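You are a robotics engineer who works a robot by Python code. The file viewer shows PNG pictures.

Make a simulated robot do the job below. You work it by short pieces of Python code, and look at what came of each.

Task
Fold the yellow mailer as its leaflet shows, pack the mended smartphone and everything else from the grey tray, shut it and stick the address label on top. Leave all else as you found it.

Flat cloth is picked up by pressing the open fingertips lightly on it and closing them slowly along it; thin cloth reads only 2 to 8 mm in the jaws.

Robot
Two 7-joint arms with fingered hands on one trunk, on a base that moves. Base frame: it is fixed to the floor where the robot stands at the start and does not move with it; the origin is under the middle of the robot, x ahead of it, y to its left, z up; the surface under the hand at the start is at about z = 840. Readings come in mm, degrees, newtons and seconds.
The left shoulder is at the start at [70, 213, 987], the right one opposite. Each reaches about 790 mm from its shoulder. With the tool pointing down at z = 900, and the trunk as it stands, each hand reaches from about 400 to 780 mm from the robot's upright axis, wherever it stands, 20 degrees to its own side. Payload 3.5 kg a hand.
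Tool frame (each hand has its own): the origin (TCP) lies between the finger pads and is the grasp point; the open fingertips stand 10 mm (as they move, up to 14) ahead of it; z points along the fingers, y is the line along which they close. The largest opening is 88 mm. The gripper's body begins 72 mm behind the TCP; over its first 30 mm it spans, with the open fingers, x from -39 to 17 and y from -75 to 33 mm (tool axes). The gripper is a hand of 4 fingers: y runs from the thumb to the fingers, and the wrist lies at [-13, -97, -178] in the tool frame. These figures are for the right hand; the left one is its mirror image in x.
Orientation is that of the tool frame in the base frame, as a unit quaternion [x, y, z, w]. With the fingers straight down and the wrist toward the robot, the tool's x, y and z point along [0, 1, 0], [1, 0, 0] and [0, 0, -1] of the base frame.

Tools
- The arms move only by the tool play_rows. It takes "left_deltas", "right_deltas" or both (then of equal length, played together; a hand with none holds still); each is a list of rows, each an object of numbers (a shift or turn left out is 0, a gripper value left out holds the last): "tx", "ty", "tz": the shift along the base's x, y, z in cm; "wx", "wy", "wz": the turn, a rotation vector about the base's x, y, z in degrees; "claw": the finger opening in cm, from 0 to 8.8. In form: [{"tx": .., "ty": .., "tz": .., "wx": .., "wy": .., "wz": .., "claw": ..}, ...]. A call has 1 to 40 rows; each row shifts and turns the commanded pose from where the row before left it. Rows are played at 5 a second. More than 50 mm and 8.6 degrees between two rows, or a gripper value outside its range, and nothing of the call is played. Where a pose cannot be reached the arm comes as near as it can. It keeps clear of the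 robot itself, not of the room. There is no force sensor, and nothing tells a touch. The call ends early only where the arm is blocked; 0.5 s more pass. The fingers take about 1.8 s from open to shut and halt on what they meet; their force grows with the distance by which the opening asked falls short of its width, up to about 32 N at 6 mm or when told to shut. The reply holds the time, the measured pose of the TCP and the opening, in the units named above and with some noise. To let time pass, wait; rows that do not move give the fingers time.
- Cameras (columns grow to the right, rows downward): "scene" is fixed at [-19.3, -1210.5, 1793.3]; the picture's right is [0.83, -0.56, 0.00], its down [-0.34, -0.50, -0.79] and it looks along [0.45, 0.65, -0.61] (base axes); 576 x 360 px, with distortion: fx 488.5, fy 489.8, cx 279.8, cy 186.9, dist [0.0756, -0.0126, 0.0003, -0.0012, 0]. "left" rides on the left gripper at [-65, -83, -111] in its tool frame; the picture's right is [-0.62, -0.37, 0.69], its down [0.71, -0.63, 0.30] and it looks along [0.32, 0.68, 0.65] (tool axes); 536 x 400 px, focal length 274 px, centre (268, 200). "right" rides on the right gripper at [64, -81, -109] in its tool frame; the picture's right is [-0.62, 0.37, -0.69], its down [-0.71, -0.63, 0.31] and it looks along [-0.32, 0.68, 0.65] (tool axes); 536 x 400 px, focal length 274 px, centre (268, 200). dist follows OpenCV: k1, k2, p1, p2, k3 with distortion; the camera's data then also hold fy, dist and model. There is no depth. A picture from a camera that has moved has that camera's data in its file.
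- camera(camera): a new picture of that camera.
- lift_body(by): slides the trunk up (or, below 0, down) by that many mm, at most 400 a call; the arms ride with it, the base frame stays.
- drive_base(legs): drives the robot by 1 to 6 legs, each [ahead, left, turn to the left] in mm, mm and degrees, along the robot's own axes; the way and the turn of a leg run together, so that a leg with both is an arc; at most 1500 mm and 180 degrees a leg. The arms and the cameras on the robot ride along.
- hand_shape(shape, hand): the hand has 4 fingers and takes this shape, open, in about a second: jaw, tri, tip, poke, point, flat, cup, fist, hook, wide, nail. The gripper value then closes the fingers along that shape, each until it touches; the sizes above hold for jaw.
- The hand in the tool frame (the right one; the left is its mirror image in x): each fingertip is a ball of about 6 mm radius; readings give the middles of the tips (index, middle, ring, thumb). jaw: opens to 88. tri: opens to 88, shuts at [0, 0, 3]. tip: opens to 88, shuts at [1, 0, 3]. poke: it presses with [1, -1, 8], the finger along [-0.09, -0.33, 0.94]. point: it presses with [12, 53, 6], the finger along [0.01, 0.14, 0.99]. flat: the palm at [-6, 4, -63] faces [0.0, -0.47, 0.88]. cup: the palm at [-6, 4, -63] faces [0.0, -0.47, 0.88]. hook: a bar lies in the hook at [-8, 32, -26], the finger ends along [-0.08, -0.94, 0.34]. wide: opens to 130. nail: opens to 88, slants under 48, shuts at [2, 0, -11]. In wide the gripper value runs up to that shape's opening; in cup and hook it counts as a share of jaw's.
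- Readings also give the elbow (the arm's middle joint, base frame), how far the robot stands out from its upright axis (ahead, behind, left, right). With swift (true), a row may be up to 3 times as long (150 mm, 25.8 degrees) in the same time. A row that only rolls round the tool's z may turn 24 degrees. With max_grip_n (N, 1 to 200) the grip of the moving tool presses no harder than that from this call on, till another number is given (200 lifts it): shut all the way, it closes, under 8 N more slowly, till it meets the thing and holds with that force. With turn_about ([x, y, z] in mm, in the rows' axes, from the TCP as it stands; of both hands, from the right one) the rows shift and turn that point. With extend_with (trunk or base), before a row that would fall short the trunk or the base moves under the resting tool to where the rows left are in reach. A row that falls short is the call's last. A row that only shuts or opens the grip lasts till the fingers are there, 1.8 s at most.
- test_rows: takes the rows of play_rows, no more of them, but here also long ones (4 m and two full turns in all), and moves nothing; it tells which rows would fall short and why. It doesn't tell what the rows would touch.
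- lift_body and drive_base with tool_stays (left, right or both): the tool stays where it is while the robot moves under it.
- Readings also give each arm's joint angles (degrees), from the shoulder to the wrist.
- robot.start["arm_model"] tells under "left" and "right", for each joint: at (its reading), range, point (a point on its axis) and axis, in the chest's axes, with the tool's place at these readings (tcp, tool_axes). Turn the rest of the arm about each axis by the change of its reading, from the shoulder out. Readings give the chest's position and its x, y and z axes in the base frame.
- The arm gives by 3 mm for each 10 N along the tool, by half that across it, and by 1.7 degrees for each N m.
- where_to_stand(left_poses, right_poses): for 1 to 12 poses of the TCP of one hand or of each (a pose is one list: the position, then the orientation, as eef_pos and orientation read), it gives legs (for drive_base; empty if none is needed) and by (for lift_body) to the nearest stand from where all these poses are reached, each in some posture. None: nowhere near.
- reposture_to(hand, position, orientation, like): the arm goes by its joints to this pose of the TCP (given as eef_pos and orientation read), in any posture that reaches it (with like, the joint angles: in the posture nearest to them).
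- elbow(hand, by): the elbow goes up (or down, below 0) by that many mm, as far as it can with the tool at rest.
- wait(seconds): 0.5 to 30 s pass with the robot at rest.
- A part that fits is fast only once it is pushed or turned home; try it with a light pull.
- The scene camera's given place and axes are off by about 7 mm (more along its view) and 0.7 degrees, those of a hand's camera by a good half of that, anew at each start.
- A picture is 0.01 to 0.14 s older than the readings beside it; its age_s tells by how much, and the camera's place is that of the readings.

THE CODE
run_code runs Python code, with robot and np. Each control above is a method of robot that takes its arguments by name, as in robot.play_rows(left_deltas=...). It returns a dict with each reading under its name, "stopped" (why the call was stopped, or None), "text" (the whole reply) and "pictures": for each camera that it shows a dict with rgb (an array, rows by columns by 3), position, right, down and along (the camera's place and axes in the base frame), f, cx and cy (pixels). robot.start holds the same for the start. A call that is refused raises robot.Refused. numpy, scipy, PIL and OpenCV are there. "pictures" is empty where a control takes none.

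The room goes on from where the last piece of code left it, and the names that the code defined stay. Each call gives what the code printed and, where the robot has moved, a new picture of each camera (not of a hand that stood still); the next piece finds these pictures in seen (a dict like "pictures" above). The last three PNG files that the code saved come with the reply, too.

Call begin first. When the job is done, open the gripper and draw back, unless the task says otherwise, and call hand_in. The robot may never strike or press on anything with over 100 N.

Request:
begin()

```text
The code runs in /workdir/runs/start0.
time: 0.0
left_eef_pos: [489.1, 79.5, 1131.6]
left_orientation: [0.707, 0.707, -0.001, -0.001]
left_finger_gap: 87.6
left_shape: jaw
left_fingertips: [[-4.7, 49.4, 1.6], [8.4, 49.8, 3.1], [23.6, 49.5, -0.3], [-0.3, -49.7, 1.0]]
left_joint angles: [168.3, 4.4, 42.4, 80.2, 53.6, -47.4, -16.3]
left_elbow: [149.2, 217.0, 1270.8]
right_eef_pos: [431.1, -392.2, 1139.4]
right_orientation: [0.707, 0.707, -0.001, 0.0]
right_finger_gap: 87.7
right_shape: jaw
right_fingertips: [[4.2, 49.4, 1.6], [-9.6, 50.2, 2.9], [-23.2, 49.7, 0.3], [-0.4, -51.0, 0.8]]
right_joint angles: [169.5, 0.2, -57.9, 78.6, -68.0, -47.8, 14.1]
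right_elbow: [135.7, -236.3, 1275.6]
trunk travel left (down, up): [-550.0, 290.0]
robot x, y, heading: [0.8, 2.9, -0.1]
stands out: [553.0, 265.0, 286.0, 465.0]
chest position: [1.4, -0.1, 989.8]
chest axes: [[1.0, 0.0, -0.0011], [0.0, 1.0, 0.0005], [0.0011, -0.0005, 1.0]]
at 0 s; pictures: scene, right, left
```

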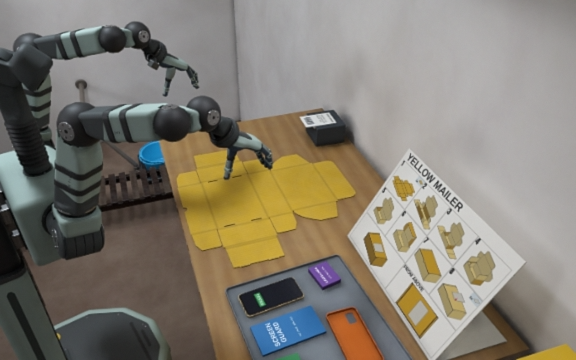

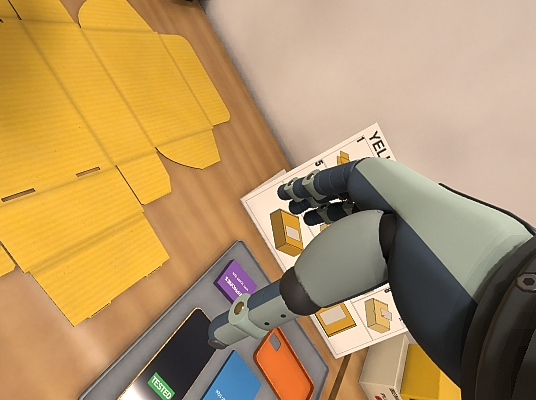

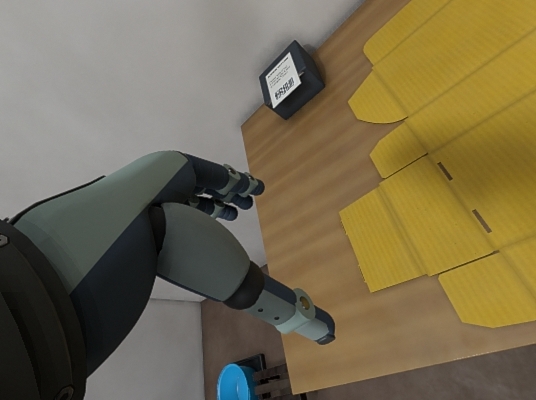

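```python
import numpy as np, cv2, time, json
from PIL import Image
s=robot.start
print(s.keys())
print(s['arm_model'])
for k,p in s['pictures'].items():
    print(k,{a:(b if a!='rgb' else b.shape) for a,b in p.items()})
def up(img,name,box=None,k=3):
    if box is not None:
        img=img[box[1]:box[3],box[0]:box[2]]
    im=cv2.resize(img,None,fx=k,fy=k,interpolation=cv2.INTER_CUBIC)
    Image.fromarray(im).save(name)
up(s['pictures']['scene']['rgb'],'a.png',k=3)
up(s['pictures']['scene']['rgb'],'b.png',box=(340,140,540,360),k=6)
```

```text
dict_keys(['stopped', 'text', 'time', 'left_eef_pos', 'left_orientation', 'left_finger_gap', 'left_shape', 'left_fingertips', 'left_joint angles', 'left_elbow', 'right_eef_pos', 'right_orientation', 'right_finger_gap', 'right_shape', 'right_fingertips', 'right_joint angles', 'right_elbow', 'trunk travel left (down, up)', 'robot x, y, heading', 'stands out', 'chest position', 'chest axes', 'pictures', 'arm_model'])
{'left': {'at': [168.29, 4.4, 42.41, 80.24, 53.58, -47.44, -16.28], 'range': [[-66.0, 170.0], [-23.0, 147.0], [-147.0, 147.0], [2.0, 144.0], [-84.0, 84.0], [-115.0, 115.0], [-172.0, 172.0]], 'point': [[68.9, 145.9, -2.0], [68.9, 213.4, -2.1], [86.7, 220.2, 84.4], [149.5, 216.7, 283.3], [319.4, 78.2, 326.9], [389.7, 93.1, 318.6], [422.8, 93.1, 274.8]], 'axis': [[0.0, -1.0, 0.0005], [-0.9794, 0.0001, 0.2018], [-0.2012, -0.0771, -0.9765], [0.6491, 0.7361, -0.1919], [0.074, 0.19, 0.979], [0.2238, -0.9598, 0.1694], [-0.6028, 0.0003, 0.7979]], 'slides': [False, False, False, False, False, False, False], 'tcp': [486.8, 80.5, 140.9], 'tool_axes': [[-0.0001, 1.0, -0.0004], [1.0, 0.0001, 0.0012], [0.0012, -0.0004, -1.0]]}, 'right': {'at': [169.54, 0.19, -57.94, 78.62, -68.0, -47.76, 14.12], 'range': [[-66.0, 170.0], [-23.0, 147.0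], [-147.0, 147.0], [2.0, 144.0], [-84.0, 84.0], [-115.0, 115.0], [-172.0, 172.0]], 'point': [[68.9, -144.9, -1.9], [68.9, -212.4, -1.8], [84.9, -212.7, 85.2], [137.2, -237.8, 285.6], [260.6, -417.3, 335.7], [331.3, -404.2, 328.2], [364.4, -404.2, 284.3]], 'axis': [[0.0, -1.0, 0.0005], [0.9836, -0.0001, -0.1804], [0.1804, -0.0028, 0.9836], [0.8339, 0.5307, -0.1514], [-0.0739, -0.1645, -0.9836], [0.1948, -0.9697, 0.1475], [0.6028, -0.0003, -0.7979]], 'slides': [False, False, False, False, False, False, False], 'tcp': [428.4, -391.7, 150.5], 'tool_axes': [[-0.0001, 1.0, -0.0005], [1.0, 0.0001, 0.0012], [0.0012, -0.0005, -1.0]]}}
scene {'position': array([  -19.3, -1210.5,  1793.3]), 'right': array([ 0.8259, -0.5638,  0.    ]), 'down': array([-0.3435, -0.5032, -0.793 ]), 'along': array([ 0.4471,  0.6549, -0.6092]), 'f': 488.5, 'cx': 279.8, 'cy': 186.9, 'fy': 489.8, 'dist': array([ 0.0756, -0.0126,  0.0003, -0.0012,  0.    ]), 'model': 'radial', 'age_s': 0.076, 'rgb': (360, 576, 3)}
right {'position': array([ 350.1, -329. , 1248.6]), 'right': array([ 0.3698, -0.6194,  0.6924]), 'down': array([-0.6305, -0.7148, -0.3027]), 'along': array([ 0.6825, -0.3246, -0.6549]), 'f': 273.9, 'cx': 268.0, 'cy': 200.0, 'age_s': 0.014, 'rgb': (400, 536, 3)}
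left {'position': array([ 406.4,   14.3, 1243.8]), 'right': array([-0.3704, -0.6189, -0.6926]), 'down': array([-0.6289,  0.7159, -0.3033]), 'along': array([ 0.6835,  0.3233, -0.6544]), 'f': 273.9, 'cx': 268.0, 'cy': 200.0, 'age_s': 0.018, 'rgb': (400, 536, 3)}
at 0 s; pictures: a.png, b.png
```

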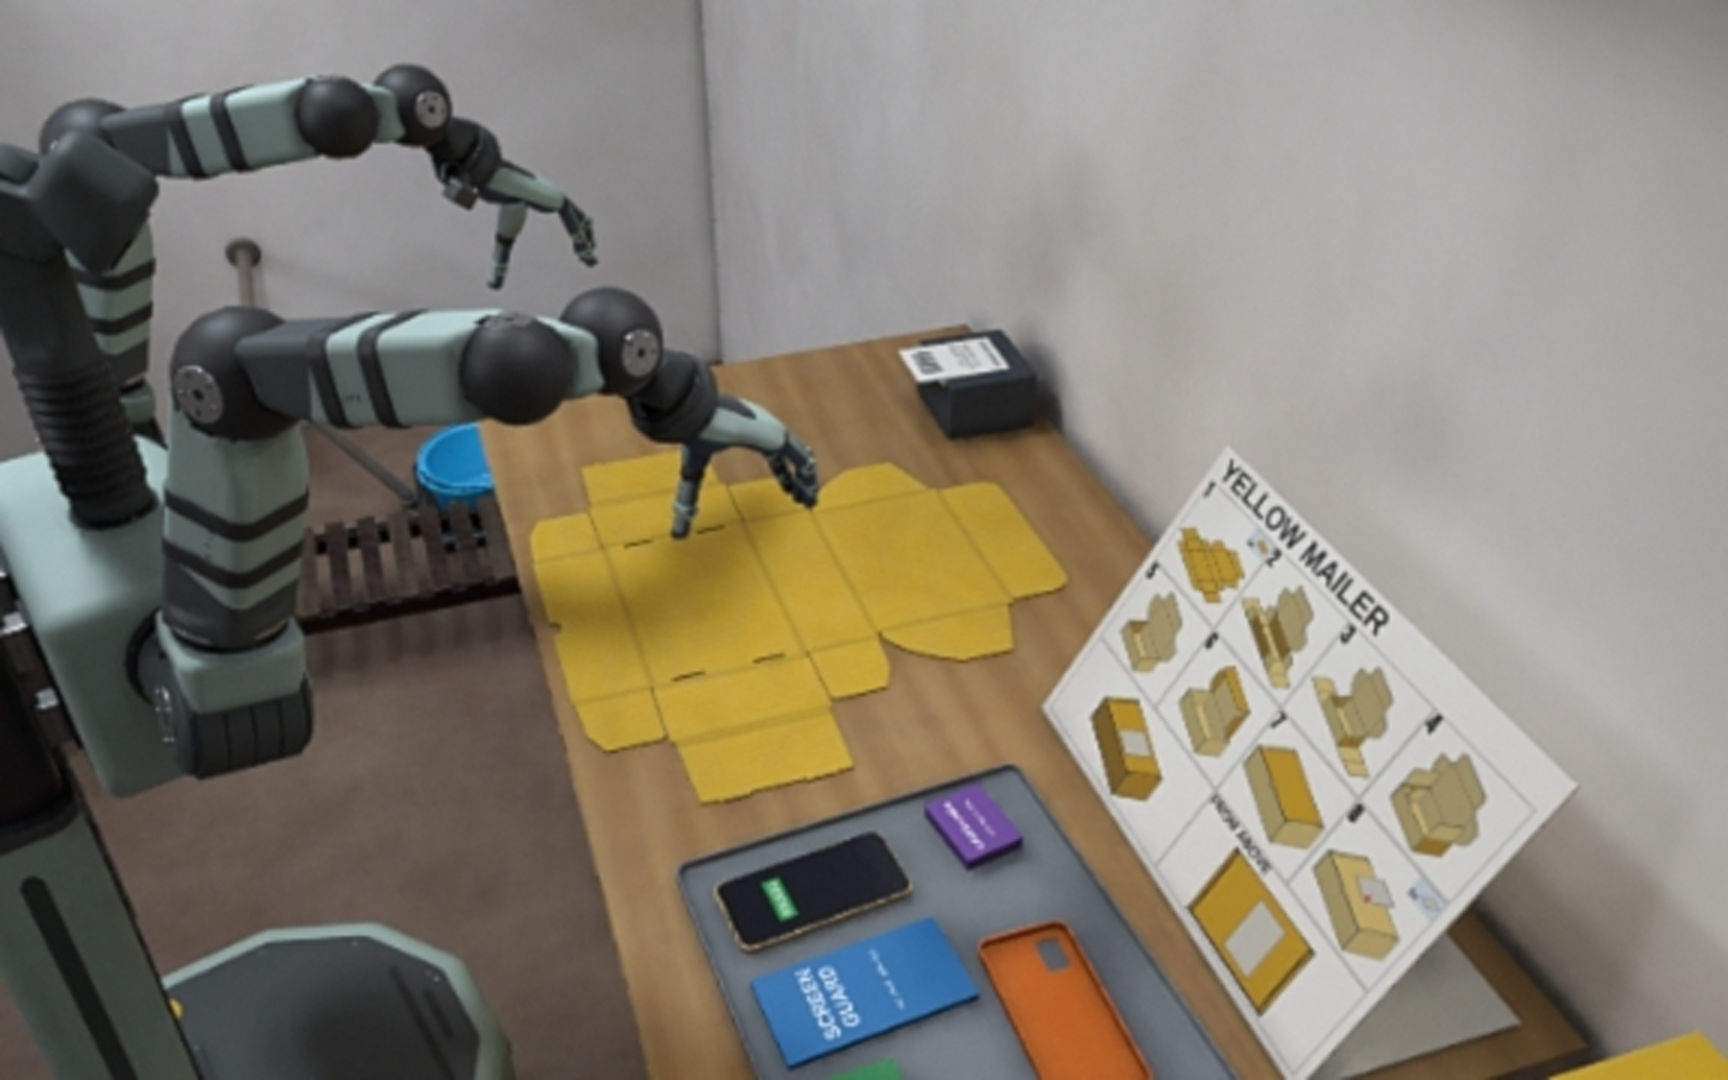

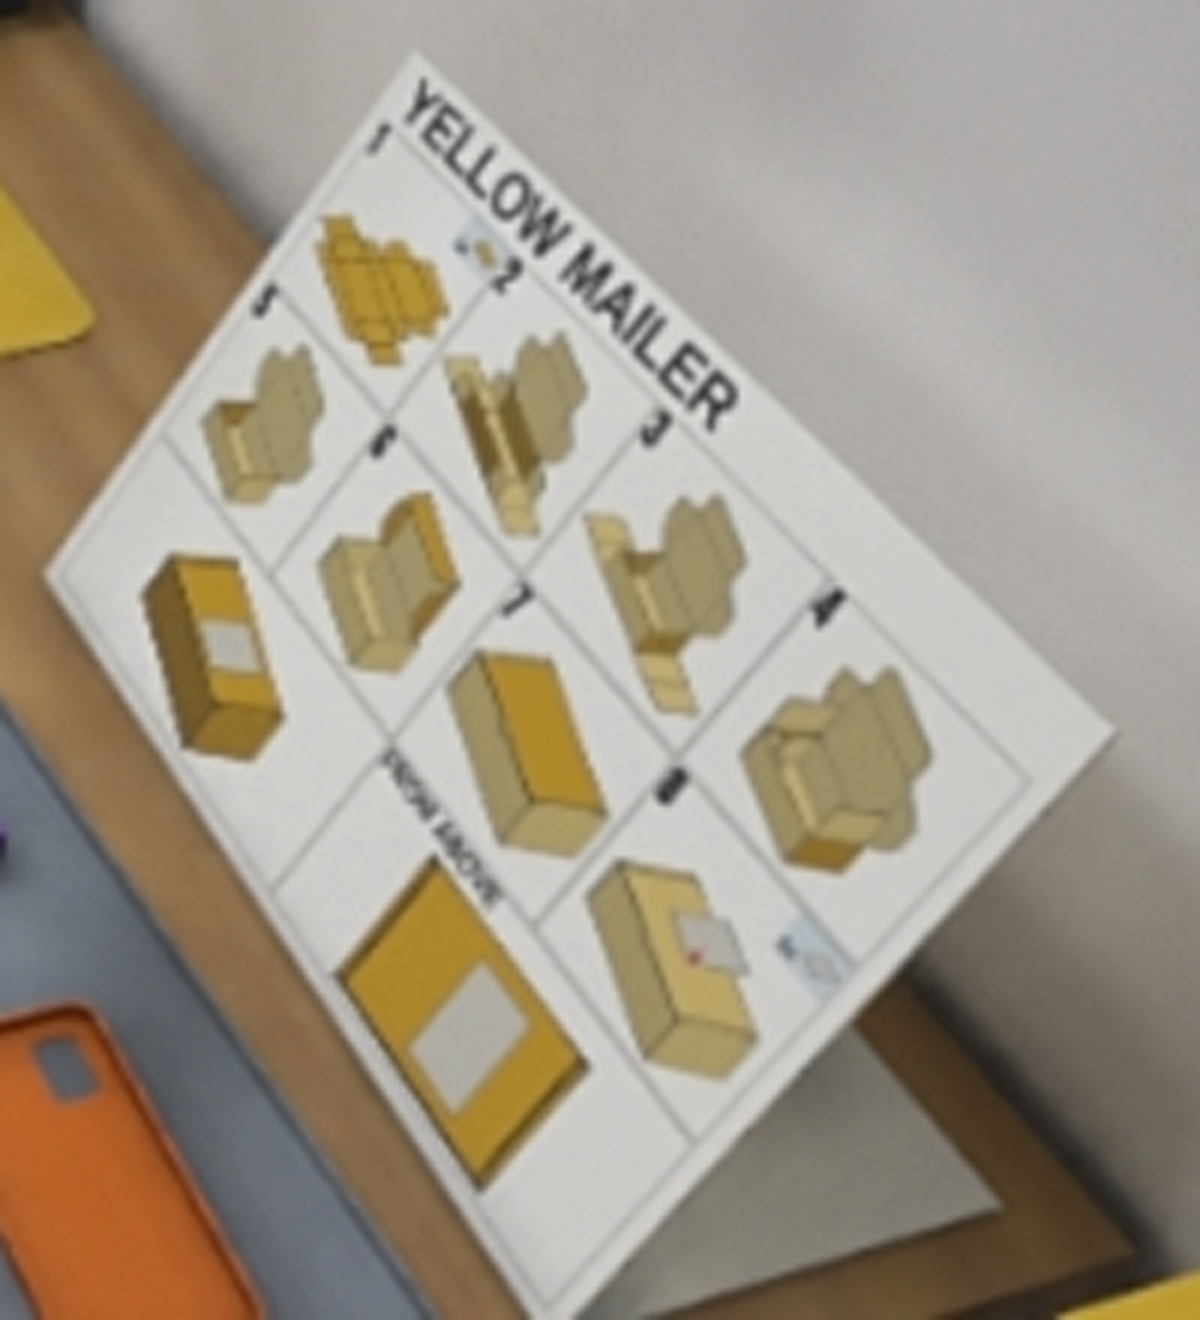

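```python
from scipy.spatial.transform import Rotation as R, Slerp
def camK(p):
    return np.array([[p['f'],0,p['cx']],[0,p.get('fy',p['f']),p['cy']],[0,0,1.]]), np.array(p.get('dist',np.zeros(5)),float)
def camR(p): return np.array([p['right'],p['down'],p['along']],float)
def ray(p,uv):
    K,d=camK(p)
    n=cv2.undistortPoints(np.array(uv,float).reshape(-1,1,2),K,d).reshape(-1,2)
    v=np.c_[n,np.ones(len(n))]@camR(p)
    return v/np.linalg.norm(v,axis=1,keepdims=True)
def bp(p,uv,z=840):
    v=ray(p,uv); o=np.array(p['position'],float)
    t=(z-o[2])/v[:,2]
    return (o+v*t[:,None]).squeeze()
def proj(p,X):
    K,d=camK(p)
    X=np.array(X,float).reshape(-1,3)
    c=(X-np.array(p['position']))@camR(p).T
    x=c[:,0]/c[:,2]; y=c[:,1]/c[:,2]
    r2=x*x+y*y
    k=1+d[0]*r2+d[1]*r2*r2+d[4]*r2**3
    xd=x*k+2*d[2]*x*y+d[3]*(r2+2*x*x); yd=y*k+d[2]*(r2+2*y*y)+2*d[3]*x*y
    uv=np.c_[K[0,0]*xd+K[0,2],K[1,1]*yd+K[1,2]]
    uv[(c[:,2]<=1)|(r2>3)]=-1e4
    return uv
def tri(obs):
    A=np.zeros((3,3));b=np.zeros(3)
    for p,uv in obs:
        v=ray(p,uv)[0];M=np.eye(3)-np.outer(v,v);A+=M;b+=M@np.array(p['position'])
    X=np.linalg.solve(A,b)
    return X,[float(np.linalg.norm(proj(p,X)[0]-np.array(uv))) for p,uv in obs]
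def ortho(p,name,z=840,xr=(250,950),yr=(-900,500),k=1.0,grid=50):
    # image up=+x, left=+y
    xs=np.arange(xr[1],xr[0],-1/k); ys=np.arange(yr[1],yr[0],-1/k)
    XX,YY=np.meshgrid(xs,ys,indexing='ij')
    uv=proj(p,np.c_[XX.ravel(),YY.ravel(),np.full(XX.size,z)]).astype(np.float32).reshape(*XX.shape,2)
    im=cv2.remap(p['rgb'],uv[...,0],uv[...,1],cv2.INTER_CUBIC)
    if grid:
        ov=im.copy()
        for x in range(int(np.ceil(xr[0]/grid))*grid,int(xr[1]),grid):
            r=int(round((xr[1]-x)*k)); cv2.line(ov,(0,r),(im.shape[1],r),(0,255,255),1)
        for y in range(int(np.ceil(yr[0]/grid))*grid,int(yr[1]),grid):
            c=int(round((yr[1]-y)*k)); cv2.line(ov,(c,0),(c,im.shape[0]),(0,255,255),1)
        im=cv2.addWeighted(ov,0.3,im,0.7,0)
        for x in range(int(np.ceil(xr[0]/grid))*grid,int(xr[1]),grid):
            r=int(round((xr[1]-x)*k)); cv2.putText(im,str(x),(2,r-2),0,0.4,(255,0,0),1)
        for y in range(int(np.ceil(yr[0]/grid))*grid,int(yr[1]),grid):
            c=int(round((yr[1]-y)*k)); cv2.putText(im,str(y),(c+2,12),0,0.4,(255,0,0),1)
    if name: Image.fromarray(im).save(name)
    return im
P0=s['pictures']
ortho(P0['scene'],'a.png',k=1.1);ortho(P0['right'],'b.png',k=1.1);ortho(P0['left'],'c.png',k=1.1);
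```

```text
at 0 s; pictures: a.png, b.png, c.png
```

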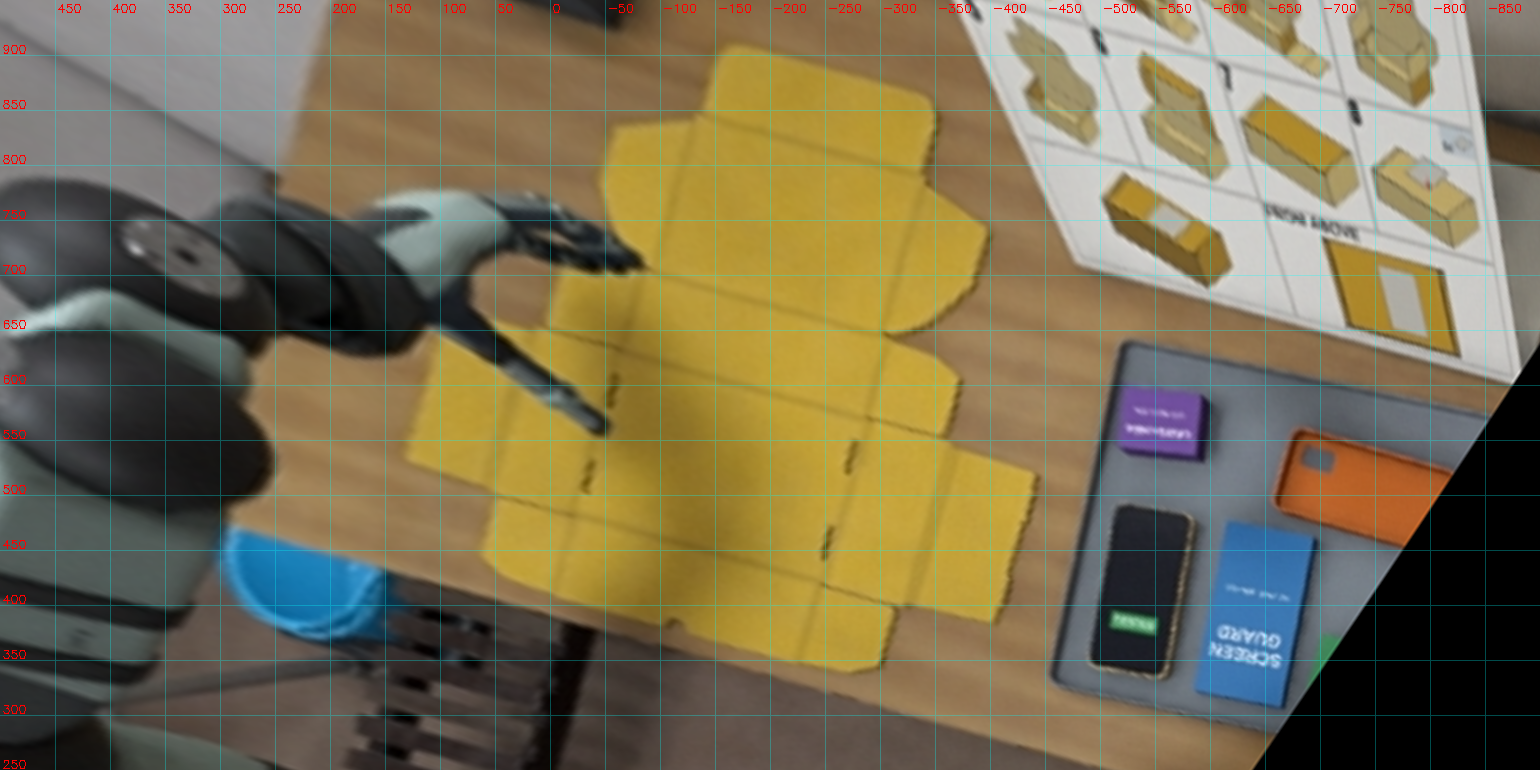

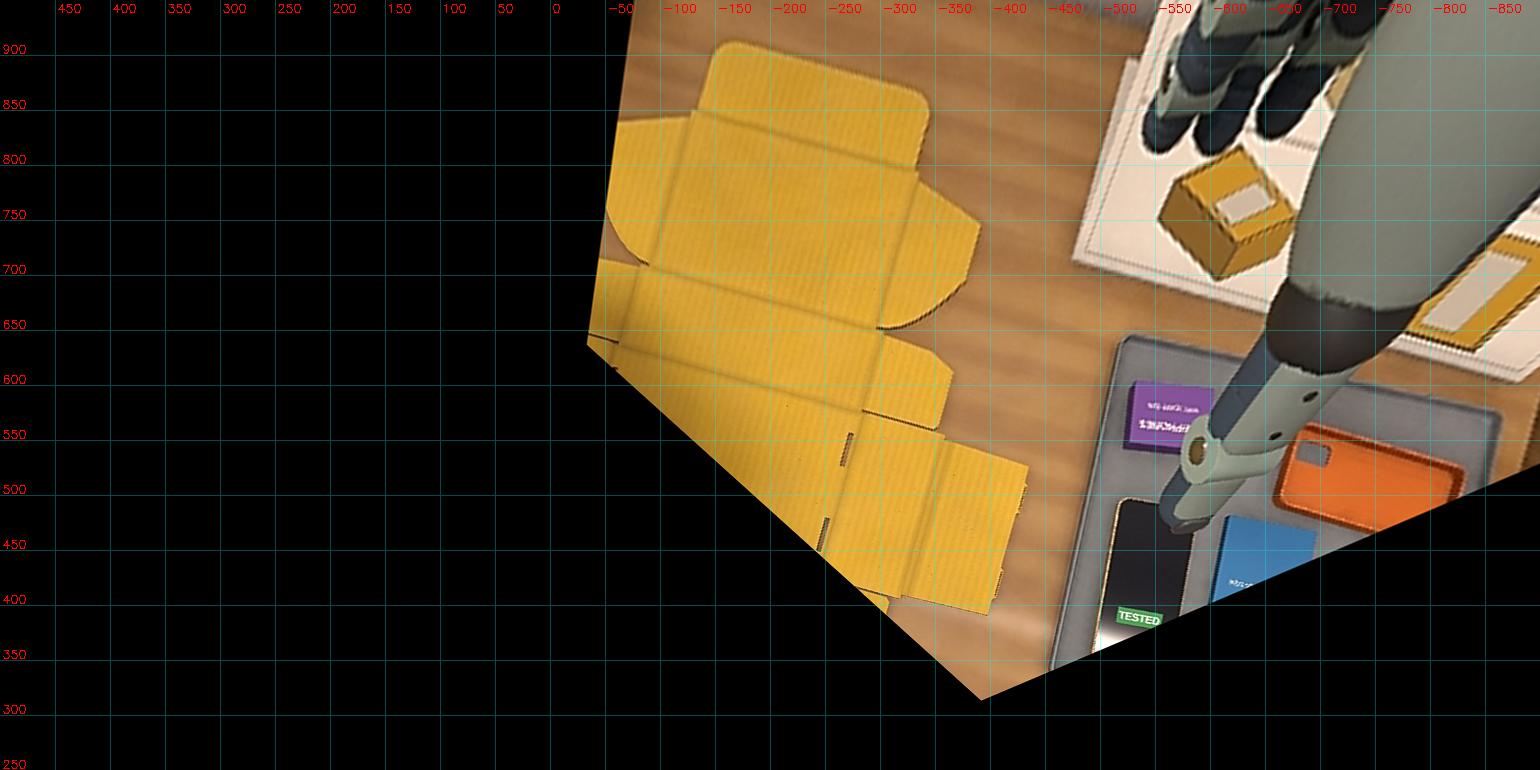

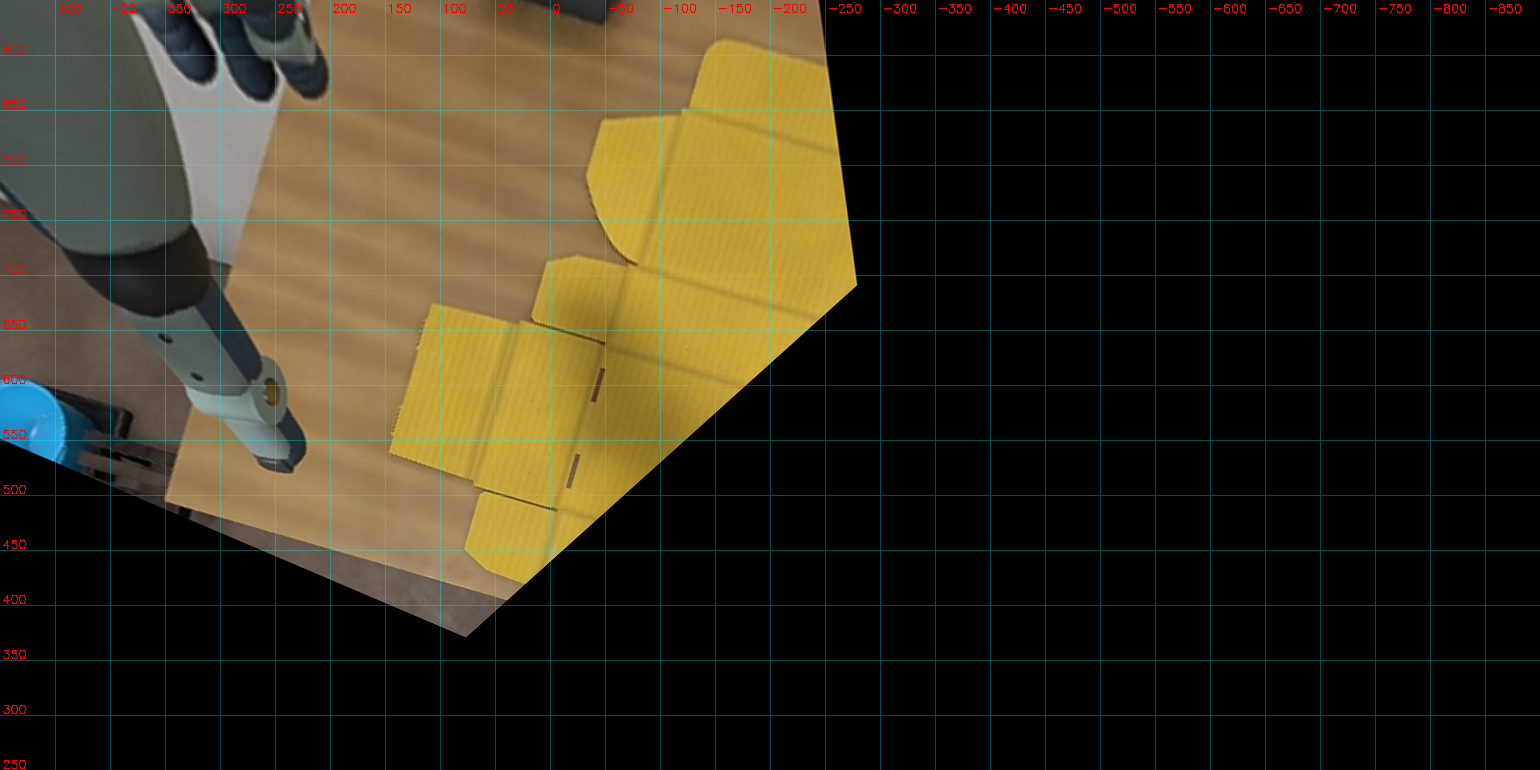

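```python
ps,pr,pl=P0['scene'],P0['right'],P0['left']
print(tri([(ps,(409.5,149)),(pr,(378,123))]))
print(tri([(ps,(347.5,236)),(pr,(241,198))]))
print(bp(ps,[(347.5,236),(430,363)]))
last=dict(s)
CMD={h:(np.array(s[h+'_eef_pos'],float),R.from_quat(s[h+'_orientation'])) for h in('left','right')}
def upd(r,sync=()):
    global last
    for k,v in r.items():
        if k!='pictures': last[k]=v
    for h in sync: CMD[h]=meas(h)
    return r
def meas(h): return np.array(last[h+'_eef_pos'],float),R.from_quat(last[h+'_orientation'])
def st():
    for h in('left','right'):
        p,r=meas(h); cp,cr=CMD[h]
        print(h,p,'err',np.round(p-cp,1),round(np.degrees((r*cr.inv()).magnitude()),1),'gap',last[h+'_finger_gap'],last[h+'_shape'],'q',last[h+'_joint angles'],'elb',last[h+'_elbow'])
    print('t',last['time'],'base',last['robot x, y, heading'],'chest',last['chest position'])
def rowsfrom(p0,r0,poses):
    rows=[]
    for it in poses:
        p,r=it[0],it[1]
        d=(np.array(p)-p0)/10; w=np.degrees((r*r0.inv()).as_rotvec())
        row=dict(tx=float(d[0]),ty=float(d[1]),tz=float(d[2]),wx=float(w[0]),wy=float(w[1]),wz=float(w[2]))
        if len(it)>2 and it[2] is not None: row['claw']=float(it[2])/10
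        rows.append(row); p0,r0=np.array(p,float),r
    return rows
def interp(p0,r0,p1,r1,step=30,ang=7,n=None):
    p1=np.array(p1,float)
    a=np.degrees((r1*r0.inv()).magnitude())
    if n is None: n=int(max(1,np.ceil(np.linalg.norm(p1-p0)/step),np.ceil(a/ang)))
    rv=(r1*r0.inv()).as_rotvec()
    return [(p0+(p1-p0)*(i/n),R.from_rotvec(rv*i/n)*r0) for i in range(1,n+1)]
def play(left=None,right=None,quiet=False,**kw):
    seq={h:list(q) for h,q in(('left',left),('right',right)) if q is not None}
    n=max(len(q) for q in seq.values())
    for h,q in seq.items():
        while len(q)<n: q.append((q[-1][0],q[-1][1]))
    for i in range(0,n,40):
        args={h+'_deltas':rowsfrom(*CMD[h],q[i:i+40]) for h,q in seq.items()}
        r=robot.play_rows(**args,**kw); upd(r)
        for h,q in seq.items():
            e=q[i:i+40][-1]; CMD[h]=(np.array(e[0],float),e[1])
        if r['stopped']:
            print('STOPPED',r['stopped']); 
            for h in seq: CMD[h]=meas(h)
            return False
    return True
def test(left=None,right=None):
    args={h+'_deltas':rowsfrom(*CMD[h],q) for h,q in(('left',left),('right',right)) if q is not None}
    r=robot.test_rows(**args); return r['text']
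def path(h,wps,step=30,ang=7):
    p0,r0=CMD[h]; out=[]
    for w in wps:
        p1=np.array(w[0],float); r1=w[1] if len(w)>1 and w[1] is not None else r0
        out+=interp(p0,r0,p1,r1,step,ang); p0,r0=p1,r1
    return out
def go(h,p,r=None,step=30,ang=7,**kw):
    return play(**{h:path(h,[(p,r)],step,ang)},**kw)
def grip(h,mm,**kw):
    return play(**{h:[(CMD[h][0],CMD[h][1],mm)]},**kw)
def cam(n): return robot.camera(camera=n)['pictures'][n]
def camrel(h):
    p=P0[h]; t=np.array(s[h+'_eef_pos']); r=R.from_quat(s[h+'_orientation'])
    return r.inv().apply(p['position']-t), r.inv().as_matrix()@camR(p).T
CR={h:camrel(h) for h in('left','right')}
print(CR)
def lookpose(h,cpos,target,upv=(0,0,1),roll=0):
    a=np.array(target,float)-np.array(cpos,float);a/=np.linalg.norm(a)
    rt=np.cross(a,upv);rt/=np.linalg.norm(rt);dn=np.cross(a,rt)
    Rc=R.from_rotvec(a*np.radians(roll)).as_matrix()@np.c_[rt,dn,a]
    r=R.from_matrix(Rc@np.linalg.inv(CR[h][1]))
    return np.array(cpos)-r.apply(CR[h][0]),r
R0=R.from_quat([.70711,.70711,0,0])
def Rz(a): return R.from_euler('z',a,degrees=True)
def Ry(a): return R.from_euler('y',a,degrees=True)
def Rx(a): return R.from_euler('x',a,degrees=True)
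```

```text
(array([ 859.77499148, -518.29270266, 1099.17178429]), [0.8196851343081305, 1.2212758981092229])
(array([ 717.79334554, -476.35189095,  835.99368159]), [1.2450316056047939, 1.6703369979338858])
[[ 710.35446436 -481.47042678  840.        ]
 [ 597.48889698 -882.87157303  840.        ]]
{'left': (array([ -65.2       ,  -83.01706592, -111.96560528]), array([[-0.6189    ,  0.7159    ,  0.3233    ],
       [-0.36843926, -0.62803949,  0.68534846],
       [ 0.69364503,  0.30507785,  0.65246386]])), 'right': (array([  63.04556251,  -81.15443749, -109.17460476]), array([[-0.6203791 , -0.71437051, -0.32367405],
       [ 0.3688209 , -0.63007051,  0.68342595],
       [-0.69204557,  0.30460222,  0.65439247]]))}
at 0 s; pictures: none, as the robot has not moved
```

```python
r=Rz(-30)*Ry(-10)*R0
cpos=np.array([470,-660,1130.])
p=cpos-r.apply(CR['right'][0]); print(p, r.as_matrix()@CR['right'][1])
print(test(right=[(p,r)]))
```

```text
[ 524.10936933 -764.03880393 1036.57632298] [[-0.09970621 -0.84874534  0.51944544]
 [-0.65878667 -0.33486066 -0.67364857]
 [ 0.74557692 -0.40938522 -0.5257751 ]]
right hand would fall short: row 1 (row 1: the arm is stretched; short by 73.0 mm and 6.0 degrees; no clear posture reaches the last pose from here; it does with the base 71.0 mm ahead and -71.0 to the left; with extend_with the robot looks for a place from which the rows are in reach)
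right fingertips at the last pose, as now bent (base frame): [[567.0, -784.0, 1043.0], [561.0, -797.0, 1043.0], [554.0, -808.0, 1046.0], [480.0, -739.0, 1027.0]]
at 0 s; pictures: scene
```

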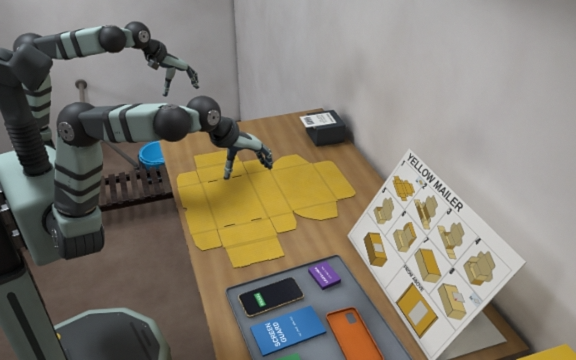

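```python
r=robot.drive_base(legs=[[0,0,-15],[0,-250,0]]); upd(r,('left','right')); print(r['text'])
```

```text
time: 3.1
left_eef_pos: [429.2, -292.3, 1130.7]
left_orientation: [0.793, 0.609, 0.001, -0.001]
left_finger_gap: 87.6
left_shape: jaw
left_fingertips: [[-4.7, 49.4, 1.6], [8.4, 49.8, 3.1], [23.6, 49.5, -0.3], [-0.3, -49.7, 1.0]]
left_joint angles: [168.3, 4.3, 42.3, 80.1, 53.6, -47.5, -16.4]
left_elbow: [138.4, -73.0, 1270.6]
right_eef_pos: [250.0, -733.2, 1139.0]
right_orientation: [0.793, 0.609, 0.001, -0.002]
right_finger_gap: 87.7
right_shape: jaw
right_fingertips: [[4.2, 49.4, 1.6], [-9.6, 50.2, 2.9], [-23.2, 49.7, 0.3], [-0.4, -51.0, 0.8]]
right_joint angles: [169.6, 0.2, -57.9, 78.6, -68.0, -47.9, 14.2]
right_elbow: [7.2, -510.8, 1274.7]
trunk travel left (down, up): [-550.0, 290.0]
robot x, y, heading: [-64.1, -244.1, -14.8]
stands out: [554.0, 265.0, 285.0, 466.0]
chest position: [-64.3, -242.3, 989.2]
chest axes: [[0.966, -0.2585, -0.0012], [0.2586, 0.966, 0.0011], [0.0009, -0.0014, 1.0]]
at 3 s; pictures: scene, right, left
```

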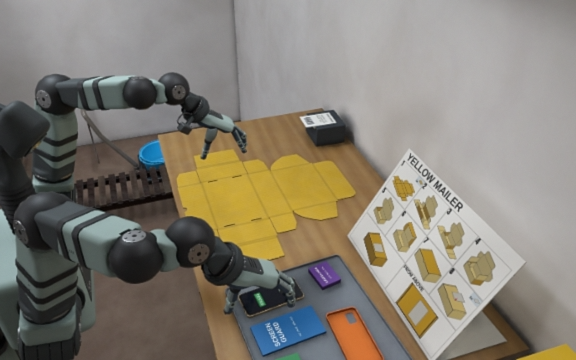

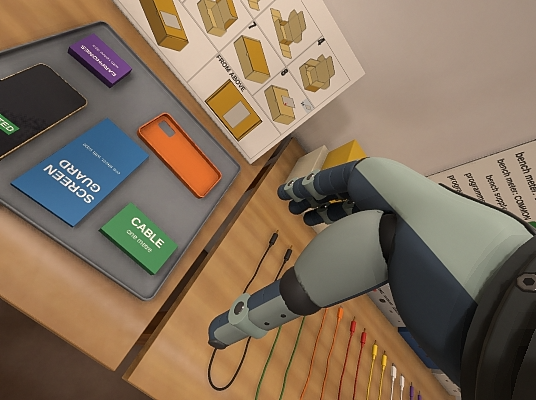

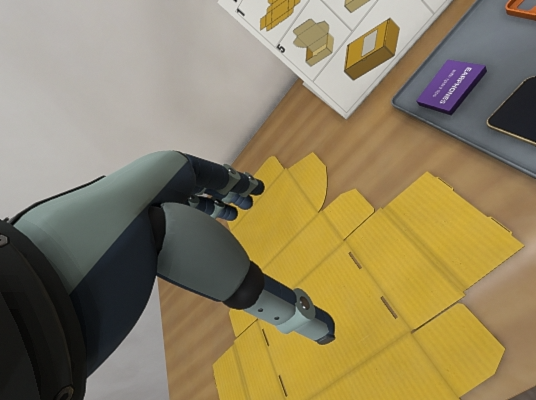

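```python
PT1=dict(seen)
LO=np.array([714,-479,840.]); LU=np.array([-.262,-.965,0]); LV=np.array([146,-39,259.]);LV/=np.linalg.norm(LV); LN=np.cross(LU,LV); print(LN)
def rect(p,name,O,U,V,ur,vr,k=3):
    us=np.arange(ur[0],ur[1],1/k); vs=np.arange(vr[1],vr[0],-1/k)
    VV,UU=np.meshgrid(vs,us,indexing='ij')
    X=O+UU.reshape(-1,1)*U+VV.reshape(-1,1)*V
    uv=proj(p,X).astype(np.float32).reshape(*UU.shape,2)
    im=cv2.remap(p['rgb'],uv[...,0],uv[...,1],cv2.INTER_CUBIC)
    if name: Image.fromarray(im).save(name)
    return im
r=Rz(-20)*Ry(-10)*R0
cpos=np.array([510,-640,1130.])
p=cpos-r.apply(CR['right'][0]); print(p,(p-LO)@LN)
print(test(right=[(p,r)]))
go('right',p,r); st()
c=cam('right'); rect(c,'a.png',LO,LU,LV,(-10,430),(-10,310));
```

```text
[-0.83349646  0.22629645  0.50392295]
[ 581.35347514 -733.06222734 1036.57632298] 152.12634973365743
right hand would fall short: row 1 (row 1: the arm is stretched; short by 9.0 mm and 0.0 degrees; the last pose is in reach with the trunk moved by 50.0 mm; with extend_with the robot looks for a place from which the rows are in reach)
right fingertips at the last pose, as now bent (base frame): [[628.0, -743.0, 1044.0], [624.0, -757.0, 1043.0], [619.0, -769.0, 1046.0], [534.0, -714.0, 1027.0]]
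left [ 428.4 -290.9 1131.3] err [-0.8  1.4  0.6] 0.0 gap 87.6 jaw q [168.4, 4.3, 42.4, 80.1, 53.6, -47.7, -16.4] elb [134.9, -70.2, 1271.1]
right [ 571.7 -732.3 1040.2] err [-9.7  0.8  3.6] 0.3 gap 87.7 jaw q [115.0, 9.4, -0.1, 7.4, 0.5, -60.5, -5.7] elb [202.9, -582.5, 1083.4]
t 6.6 base [-64.1, -244.2, -14.8] chest [-62.0, -242.8, 988.2]
at 7 s; pictures: scene, right, a.png
```

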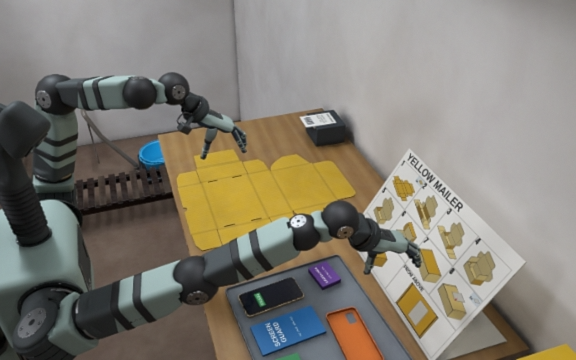

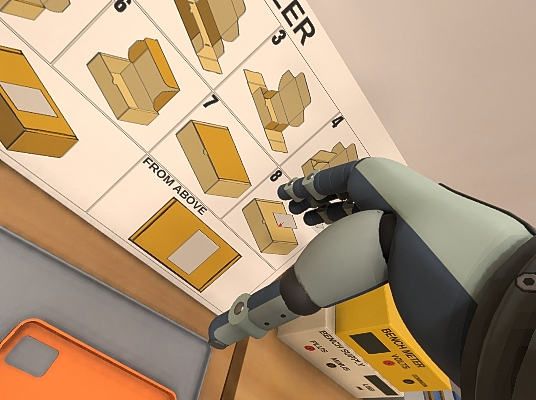

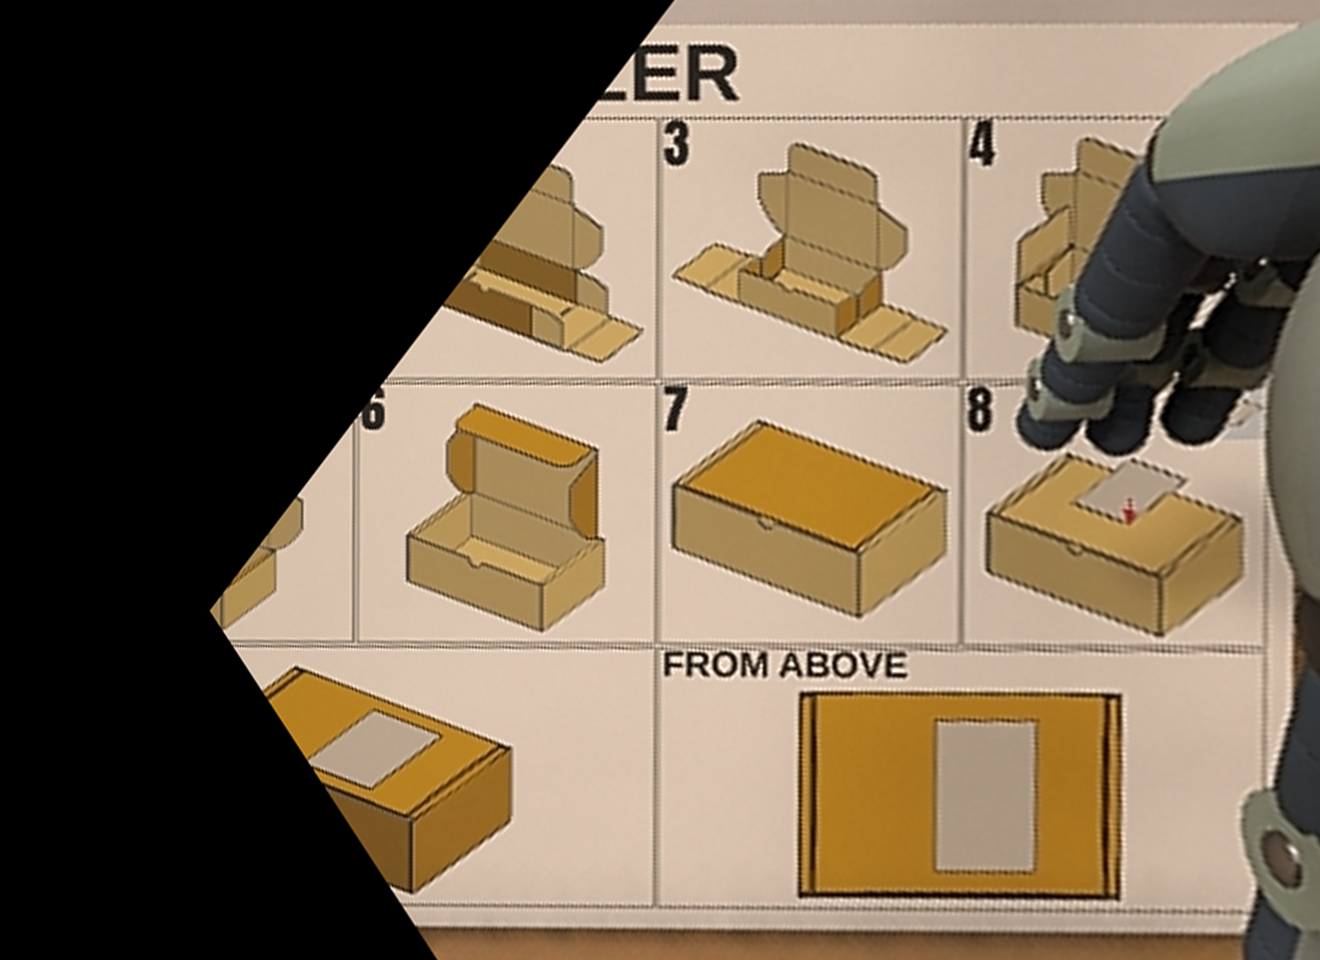

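```python
PL1=c
r=robot.lift_body(by=100); upd(r,('left','right')); st()
r=Rz(-5)*Ry(-20)*R0
cpos=np.array([580,-540,1150.])
p=cpos-r.apply(CR['right'][0]); print(p,(p-LO)@LN)
print(test(right=[(p,r)]))
go('right',p,r); st()
PL2=cam('right'); rect(PL2,'a.png',LO,LU,LV,(-10,330),(-10,310),k=4);
```

```text
left [ 429.5 -291.1 1230.3] err [0. 0. 0.] 0.0 gap 87.6 jaw q [168.3, 4.5, 42.7, 80.4, 53.9, -47.4, -16.4] elb [134.2, -75.0, 1370.7]
right [ 573.5 -732.  1139. ] err [0. 0. 0.] 0.0 gap 87.7 jaw q [114.1, 9.5, -0.6, 5.8, -0.8, -61.2, -4.5] elb [203.4, -583.6, 1178.4]
t 8.3 base [-64.1, -244.2, -14.8] chest [-63.4, -242.3, 1089.1]
[ 687.67307436 -612.70655969 1075.16588187] 110.19156485479715
right hand would fall short: row 1 (row 1: the arm is stretched; short by 111.0 mm and 11.0 degrees; no clear posture reaches the last pose from here; it does with the base 100.0 mm ahead and 0.0 to the left; with extend_with the robot looks for a place from which the rows are in reach)
right fingertips at the last pose, as now bent (base frame): [[732.0, -611.0, 1091.0], [732.0, -625.0, 1090.0], [730.0, -639.0, 1093.0], [638.0, -608.0, 1057.0]]
left [ 429.6 -290.6 1230.8] err [0.1 0.5 0.5] 0.1 gap 87.6 jaw q [168.3, 4.5, 42.6, 80.3, 53.9, -47.4, -16.4] elb [134.2, -75.0, 1370.7]
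right [ 608.5 -691.8 1117.6] err [-79.2 -79.1  42.4] 12.0 gap 87.7 jaw q [115.8, 6.4, 3.6, 15.6, 0.7, -50.1, -7.5] elb [208.2, -565.4, 1191.0]
t 9.5 base [-64.1, -244.2, -14.8] chest [-63.5, -242.0, 1089.1]
at 10 s; pictures: scene, right, left, a.png
```

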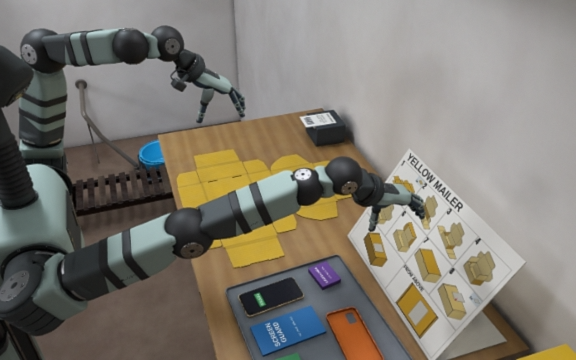

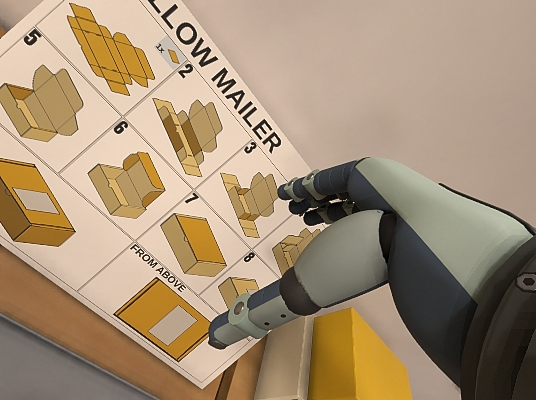

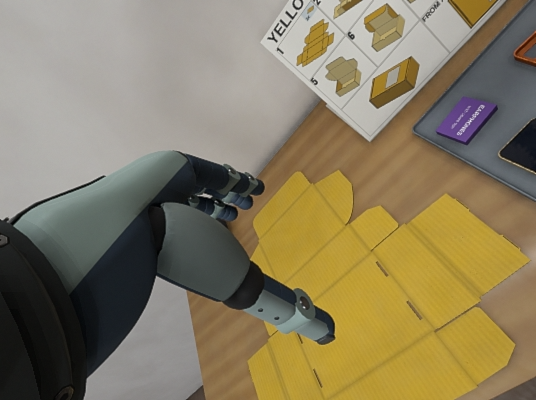

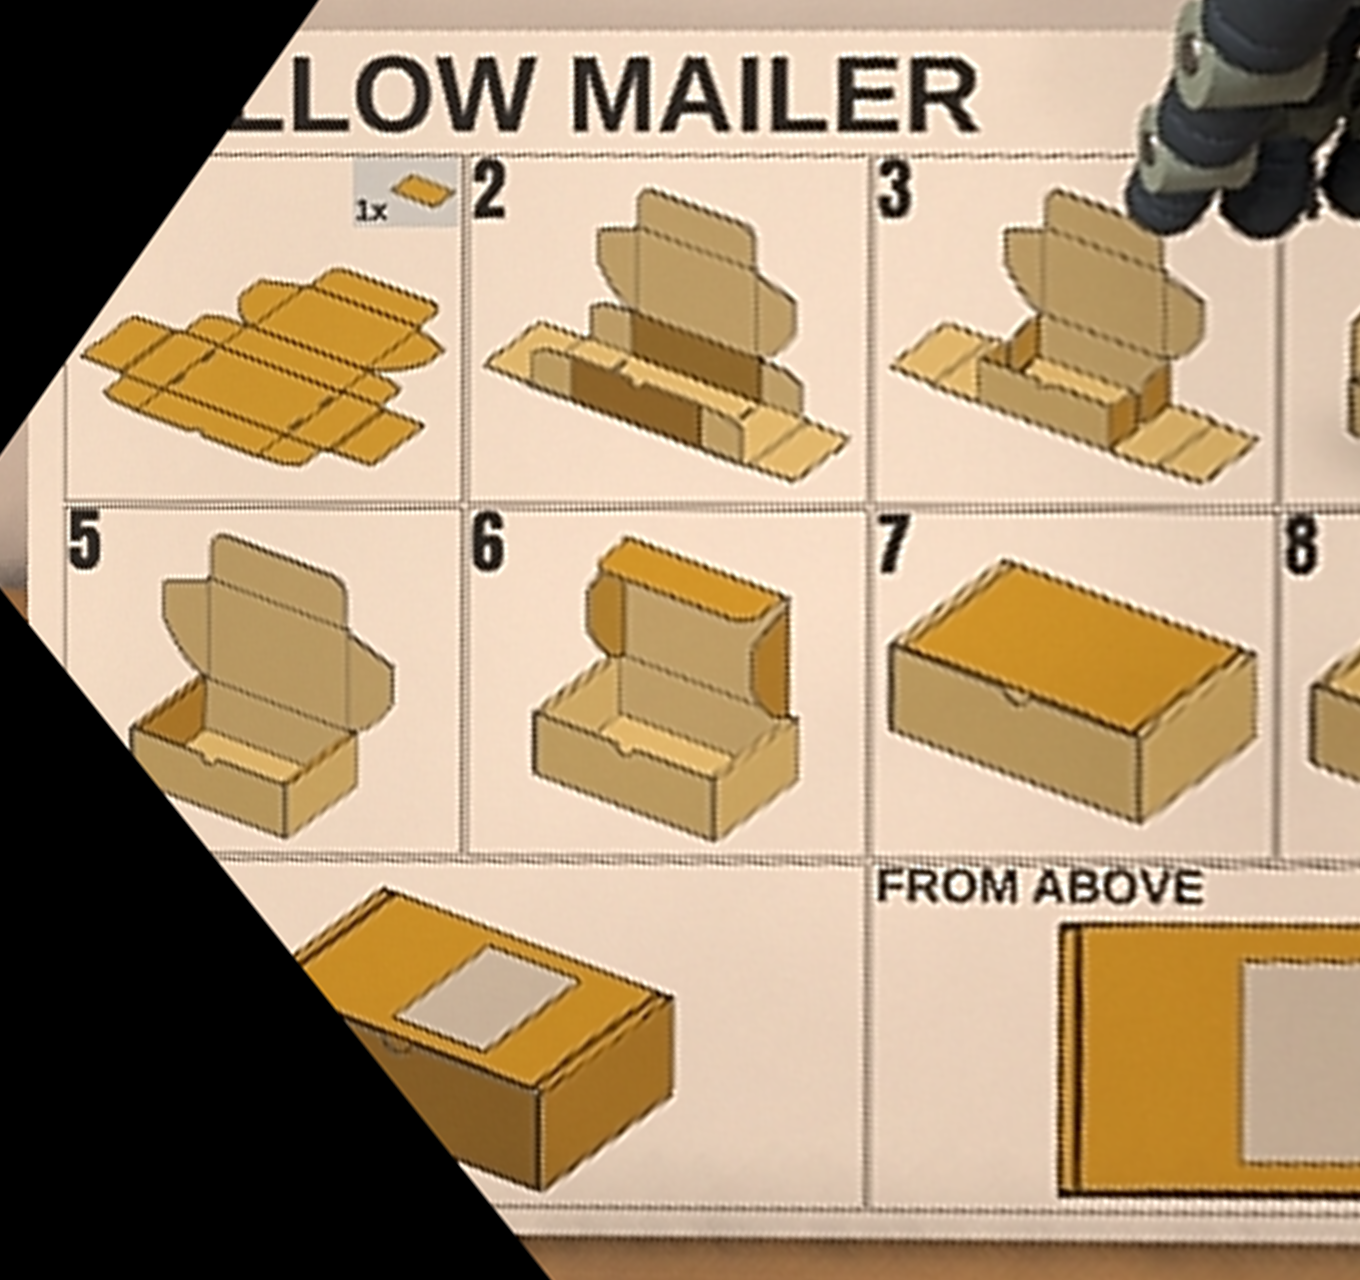

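```python
def play(left=None,right=None,quiet=False,**kw):
    seq={h:list(q) for h,q in(('left',left),('right',right)) if q is not None}
    n=max(len(q) for q in seq.values())
    for h,q in seq.items():
        while len(q)<n: q.append((q[-1][0],q[-1][1]))
    for i in range(0,n,40):
        args={h+'_deltas':rowsfrom(*CMD[h],q[i:i+40]) for h,q in seq.items()}
        r=robot.play_rows(**args,**kw); upd(r)
        for h,q in seq.items():
            e=q[i:i+40][-1]; CMD[h]=(np.array(e[0],float),e[1])
        extra=[l for l in r['text'].split('\n') if l.split(':')[0] not in s]
        if extra: print('NOTE',extra)
        bad=[h for h in seq if np.linalg.norm(meas(h)[0]-CMD[h][0])>15]
        if r['stopped'] or bad or 'short' in r['text']:
            print('STOPPED',r['stopped'],bad,{h:np.round(meas(h)[0]-CMD[h][0],1) for h in seq})
            for h in seq: CMD[h]=meas(h)
            return False
    return True
print(last['text'])
CMD['right']=meas('right')
# table frame
TH=-15.0
RT=Rz(TH)
def T(u,v,z): return RT.apply([u,v,z])
def Ti(p): return RT.inv().apply(p)
go('right',T(480,-600,1100),RT*Rz(20)*Ry(15)*R0); st()
PT2=cam('right')
def orthoT(p,name,z=840,ur=(350,950),vr=(-800,400),k=1.0,grid=50):
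    q=dict(p); q['position']=Ti(p['position'])
    for a in('right','down','along'): q[a]=Ti(p[a])
    return ortho(q,name,z,ur,vr,k,grid)
orthoT(PT2,'a.png',z=850,ur=(380,800),vr=(-800,-300),k=2.5);
```

```text
time: 9.5
left_eef_pos: [429.6, -290.6, 1230.8]
left_orientation: [0.793, 0.609, 0.0, -0.001]
left_finger_gap: 87.6
left_shape: jaw
left_fingertips: [[-4.7, 49.4, 1.6], [8.4, 49.8, 3.1], [23.6, 49.5, -0.3], [-0.3, -49.7, 1.0]]
left_joint angles: [168.3, 4.5, 42.6, 80.3, 53.9, -47.4, -16.4]
left_elbow: [134.2, -75.0, 1370.7]
right_eef_pos: [608.5, -691.8, 1117.6]
right_orientation: [0.788, 0.604, 0.073, 0.09]
right_finger_gap: 87.7
right_shape: jaw
right_fingertips: [[4.2, 49.4, 1.6], [-9.6, 50.2, 2.9], [-23.2, 49.7, 0.3], [-0.4, -51.0, 0.8]]
right_joint angles: [115.8, 6.4, 3.6, 15.6, 0.7, -50.1, -7.5]
right_elbow: [208.2, -565.4, 1191.0]
right hand out of reach, approached as far as the arm can: row 3 (row 3: the arm is stretched; short by 30.0 mm and 3.0 degrees)
right joints allow a turn about the tool's z of: [20.0, 0.0]
trunk travel left (down, up): [-650.0, 190.0]
robot x, y, heading: [-64.1, -244.2, -14.8]
stands out: [827.0, 265.0, 287.0, 315.0]
chest position: [-63.5, -242.0, 1089.1]
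chest axes: [[0.966, -0.2585, -0.0021], [0.2585, 0.966, 0.0003], [0.002, -0.0009, 1.0]]
NOTE ["right joints allow a turn about the tool's z of: [90.0, -40.0]"]
left [ 427.8 -291.7 1231.5] err [-1.7 -0.6  1.2] 0.2 gap 87.6 jaw q [168.2, 4.4, 42.6, 80.1, 53.9, -47.4, -16.4] elb [135.5, -71.0, 1369.3]
right [ 305.9 -702.9 1101.5] err [-2.5  0.9  1.5] 0.3 gap 87.7 jaw q [167.5, 14.2, -18.2, 91.7, -9.6, -54.6, -34.1] elb [13.4, -566.0, 1359.8]
t 13.0 base [-64.1, -244.2, -14.8] chest [-63.2, -241.9, 1089.2]
at 13 s; pictures: scene, right, a.png
```

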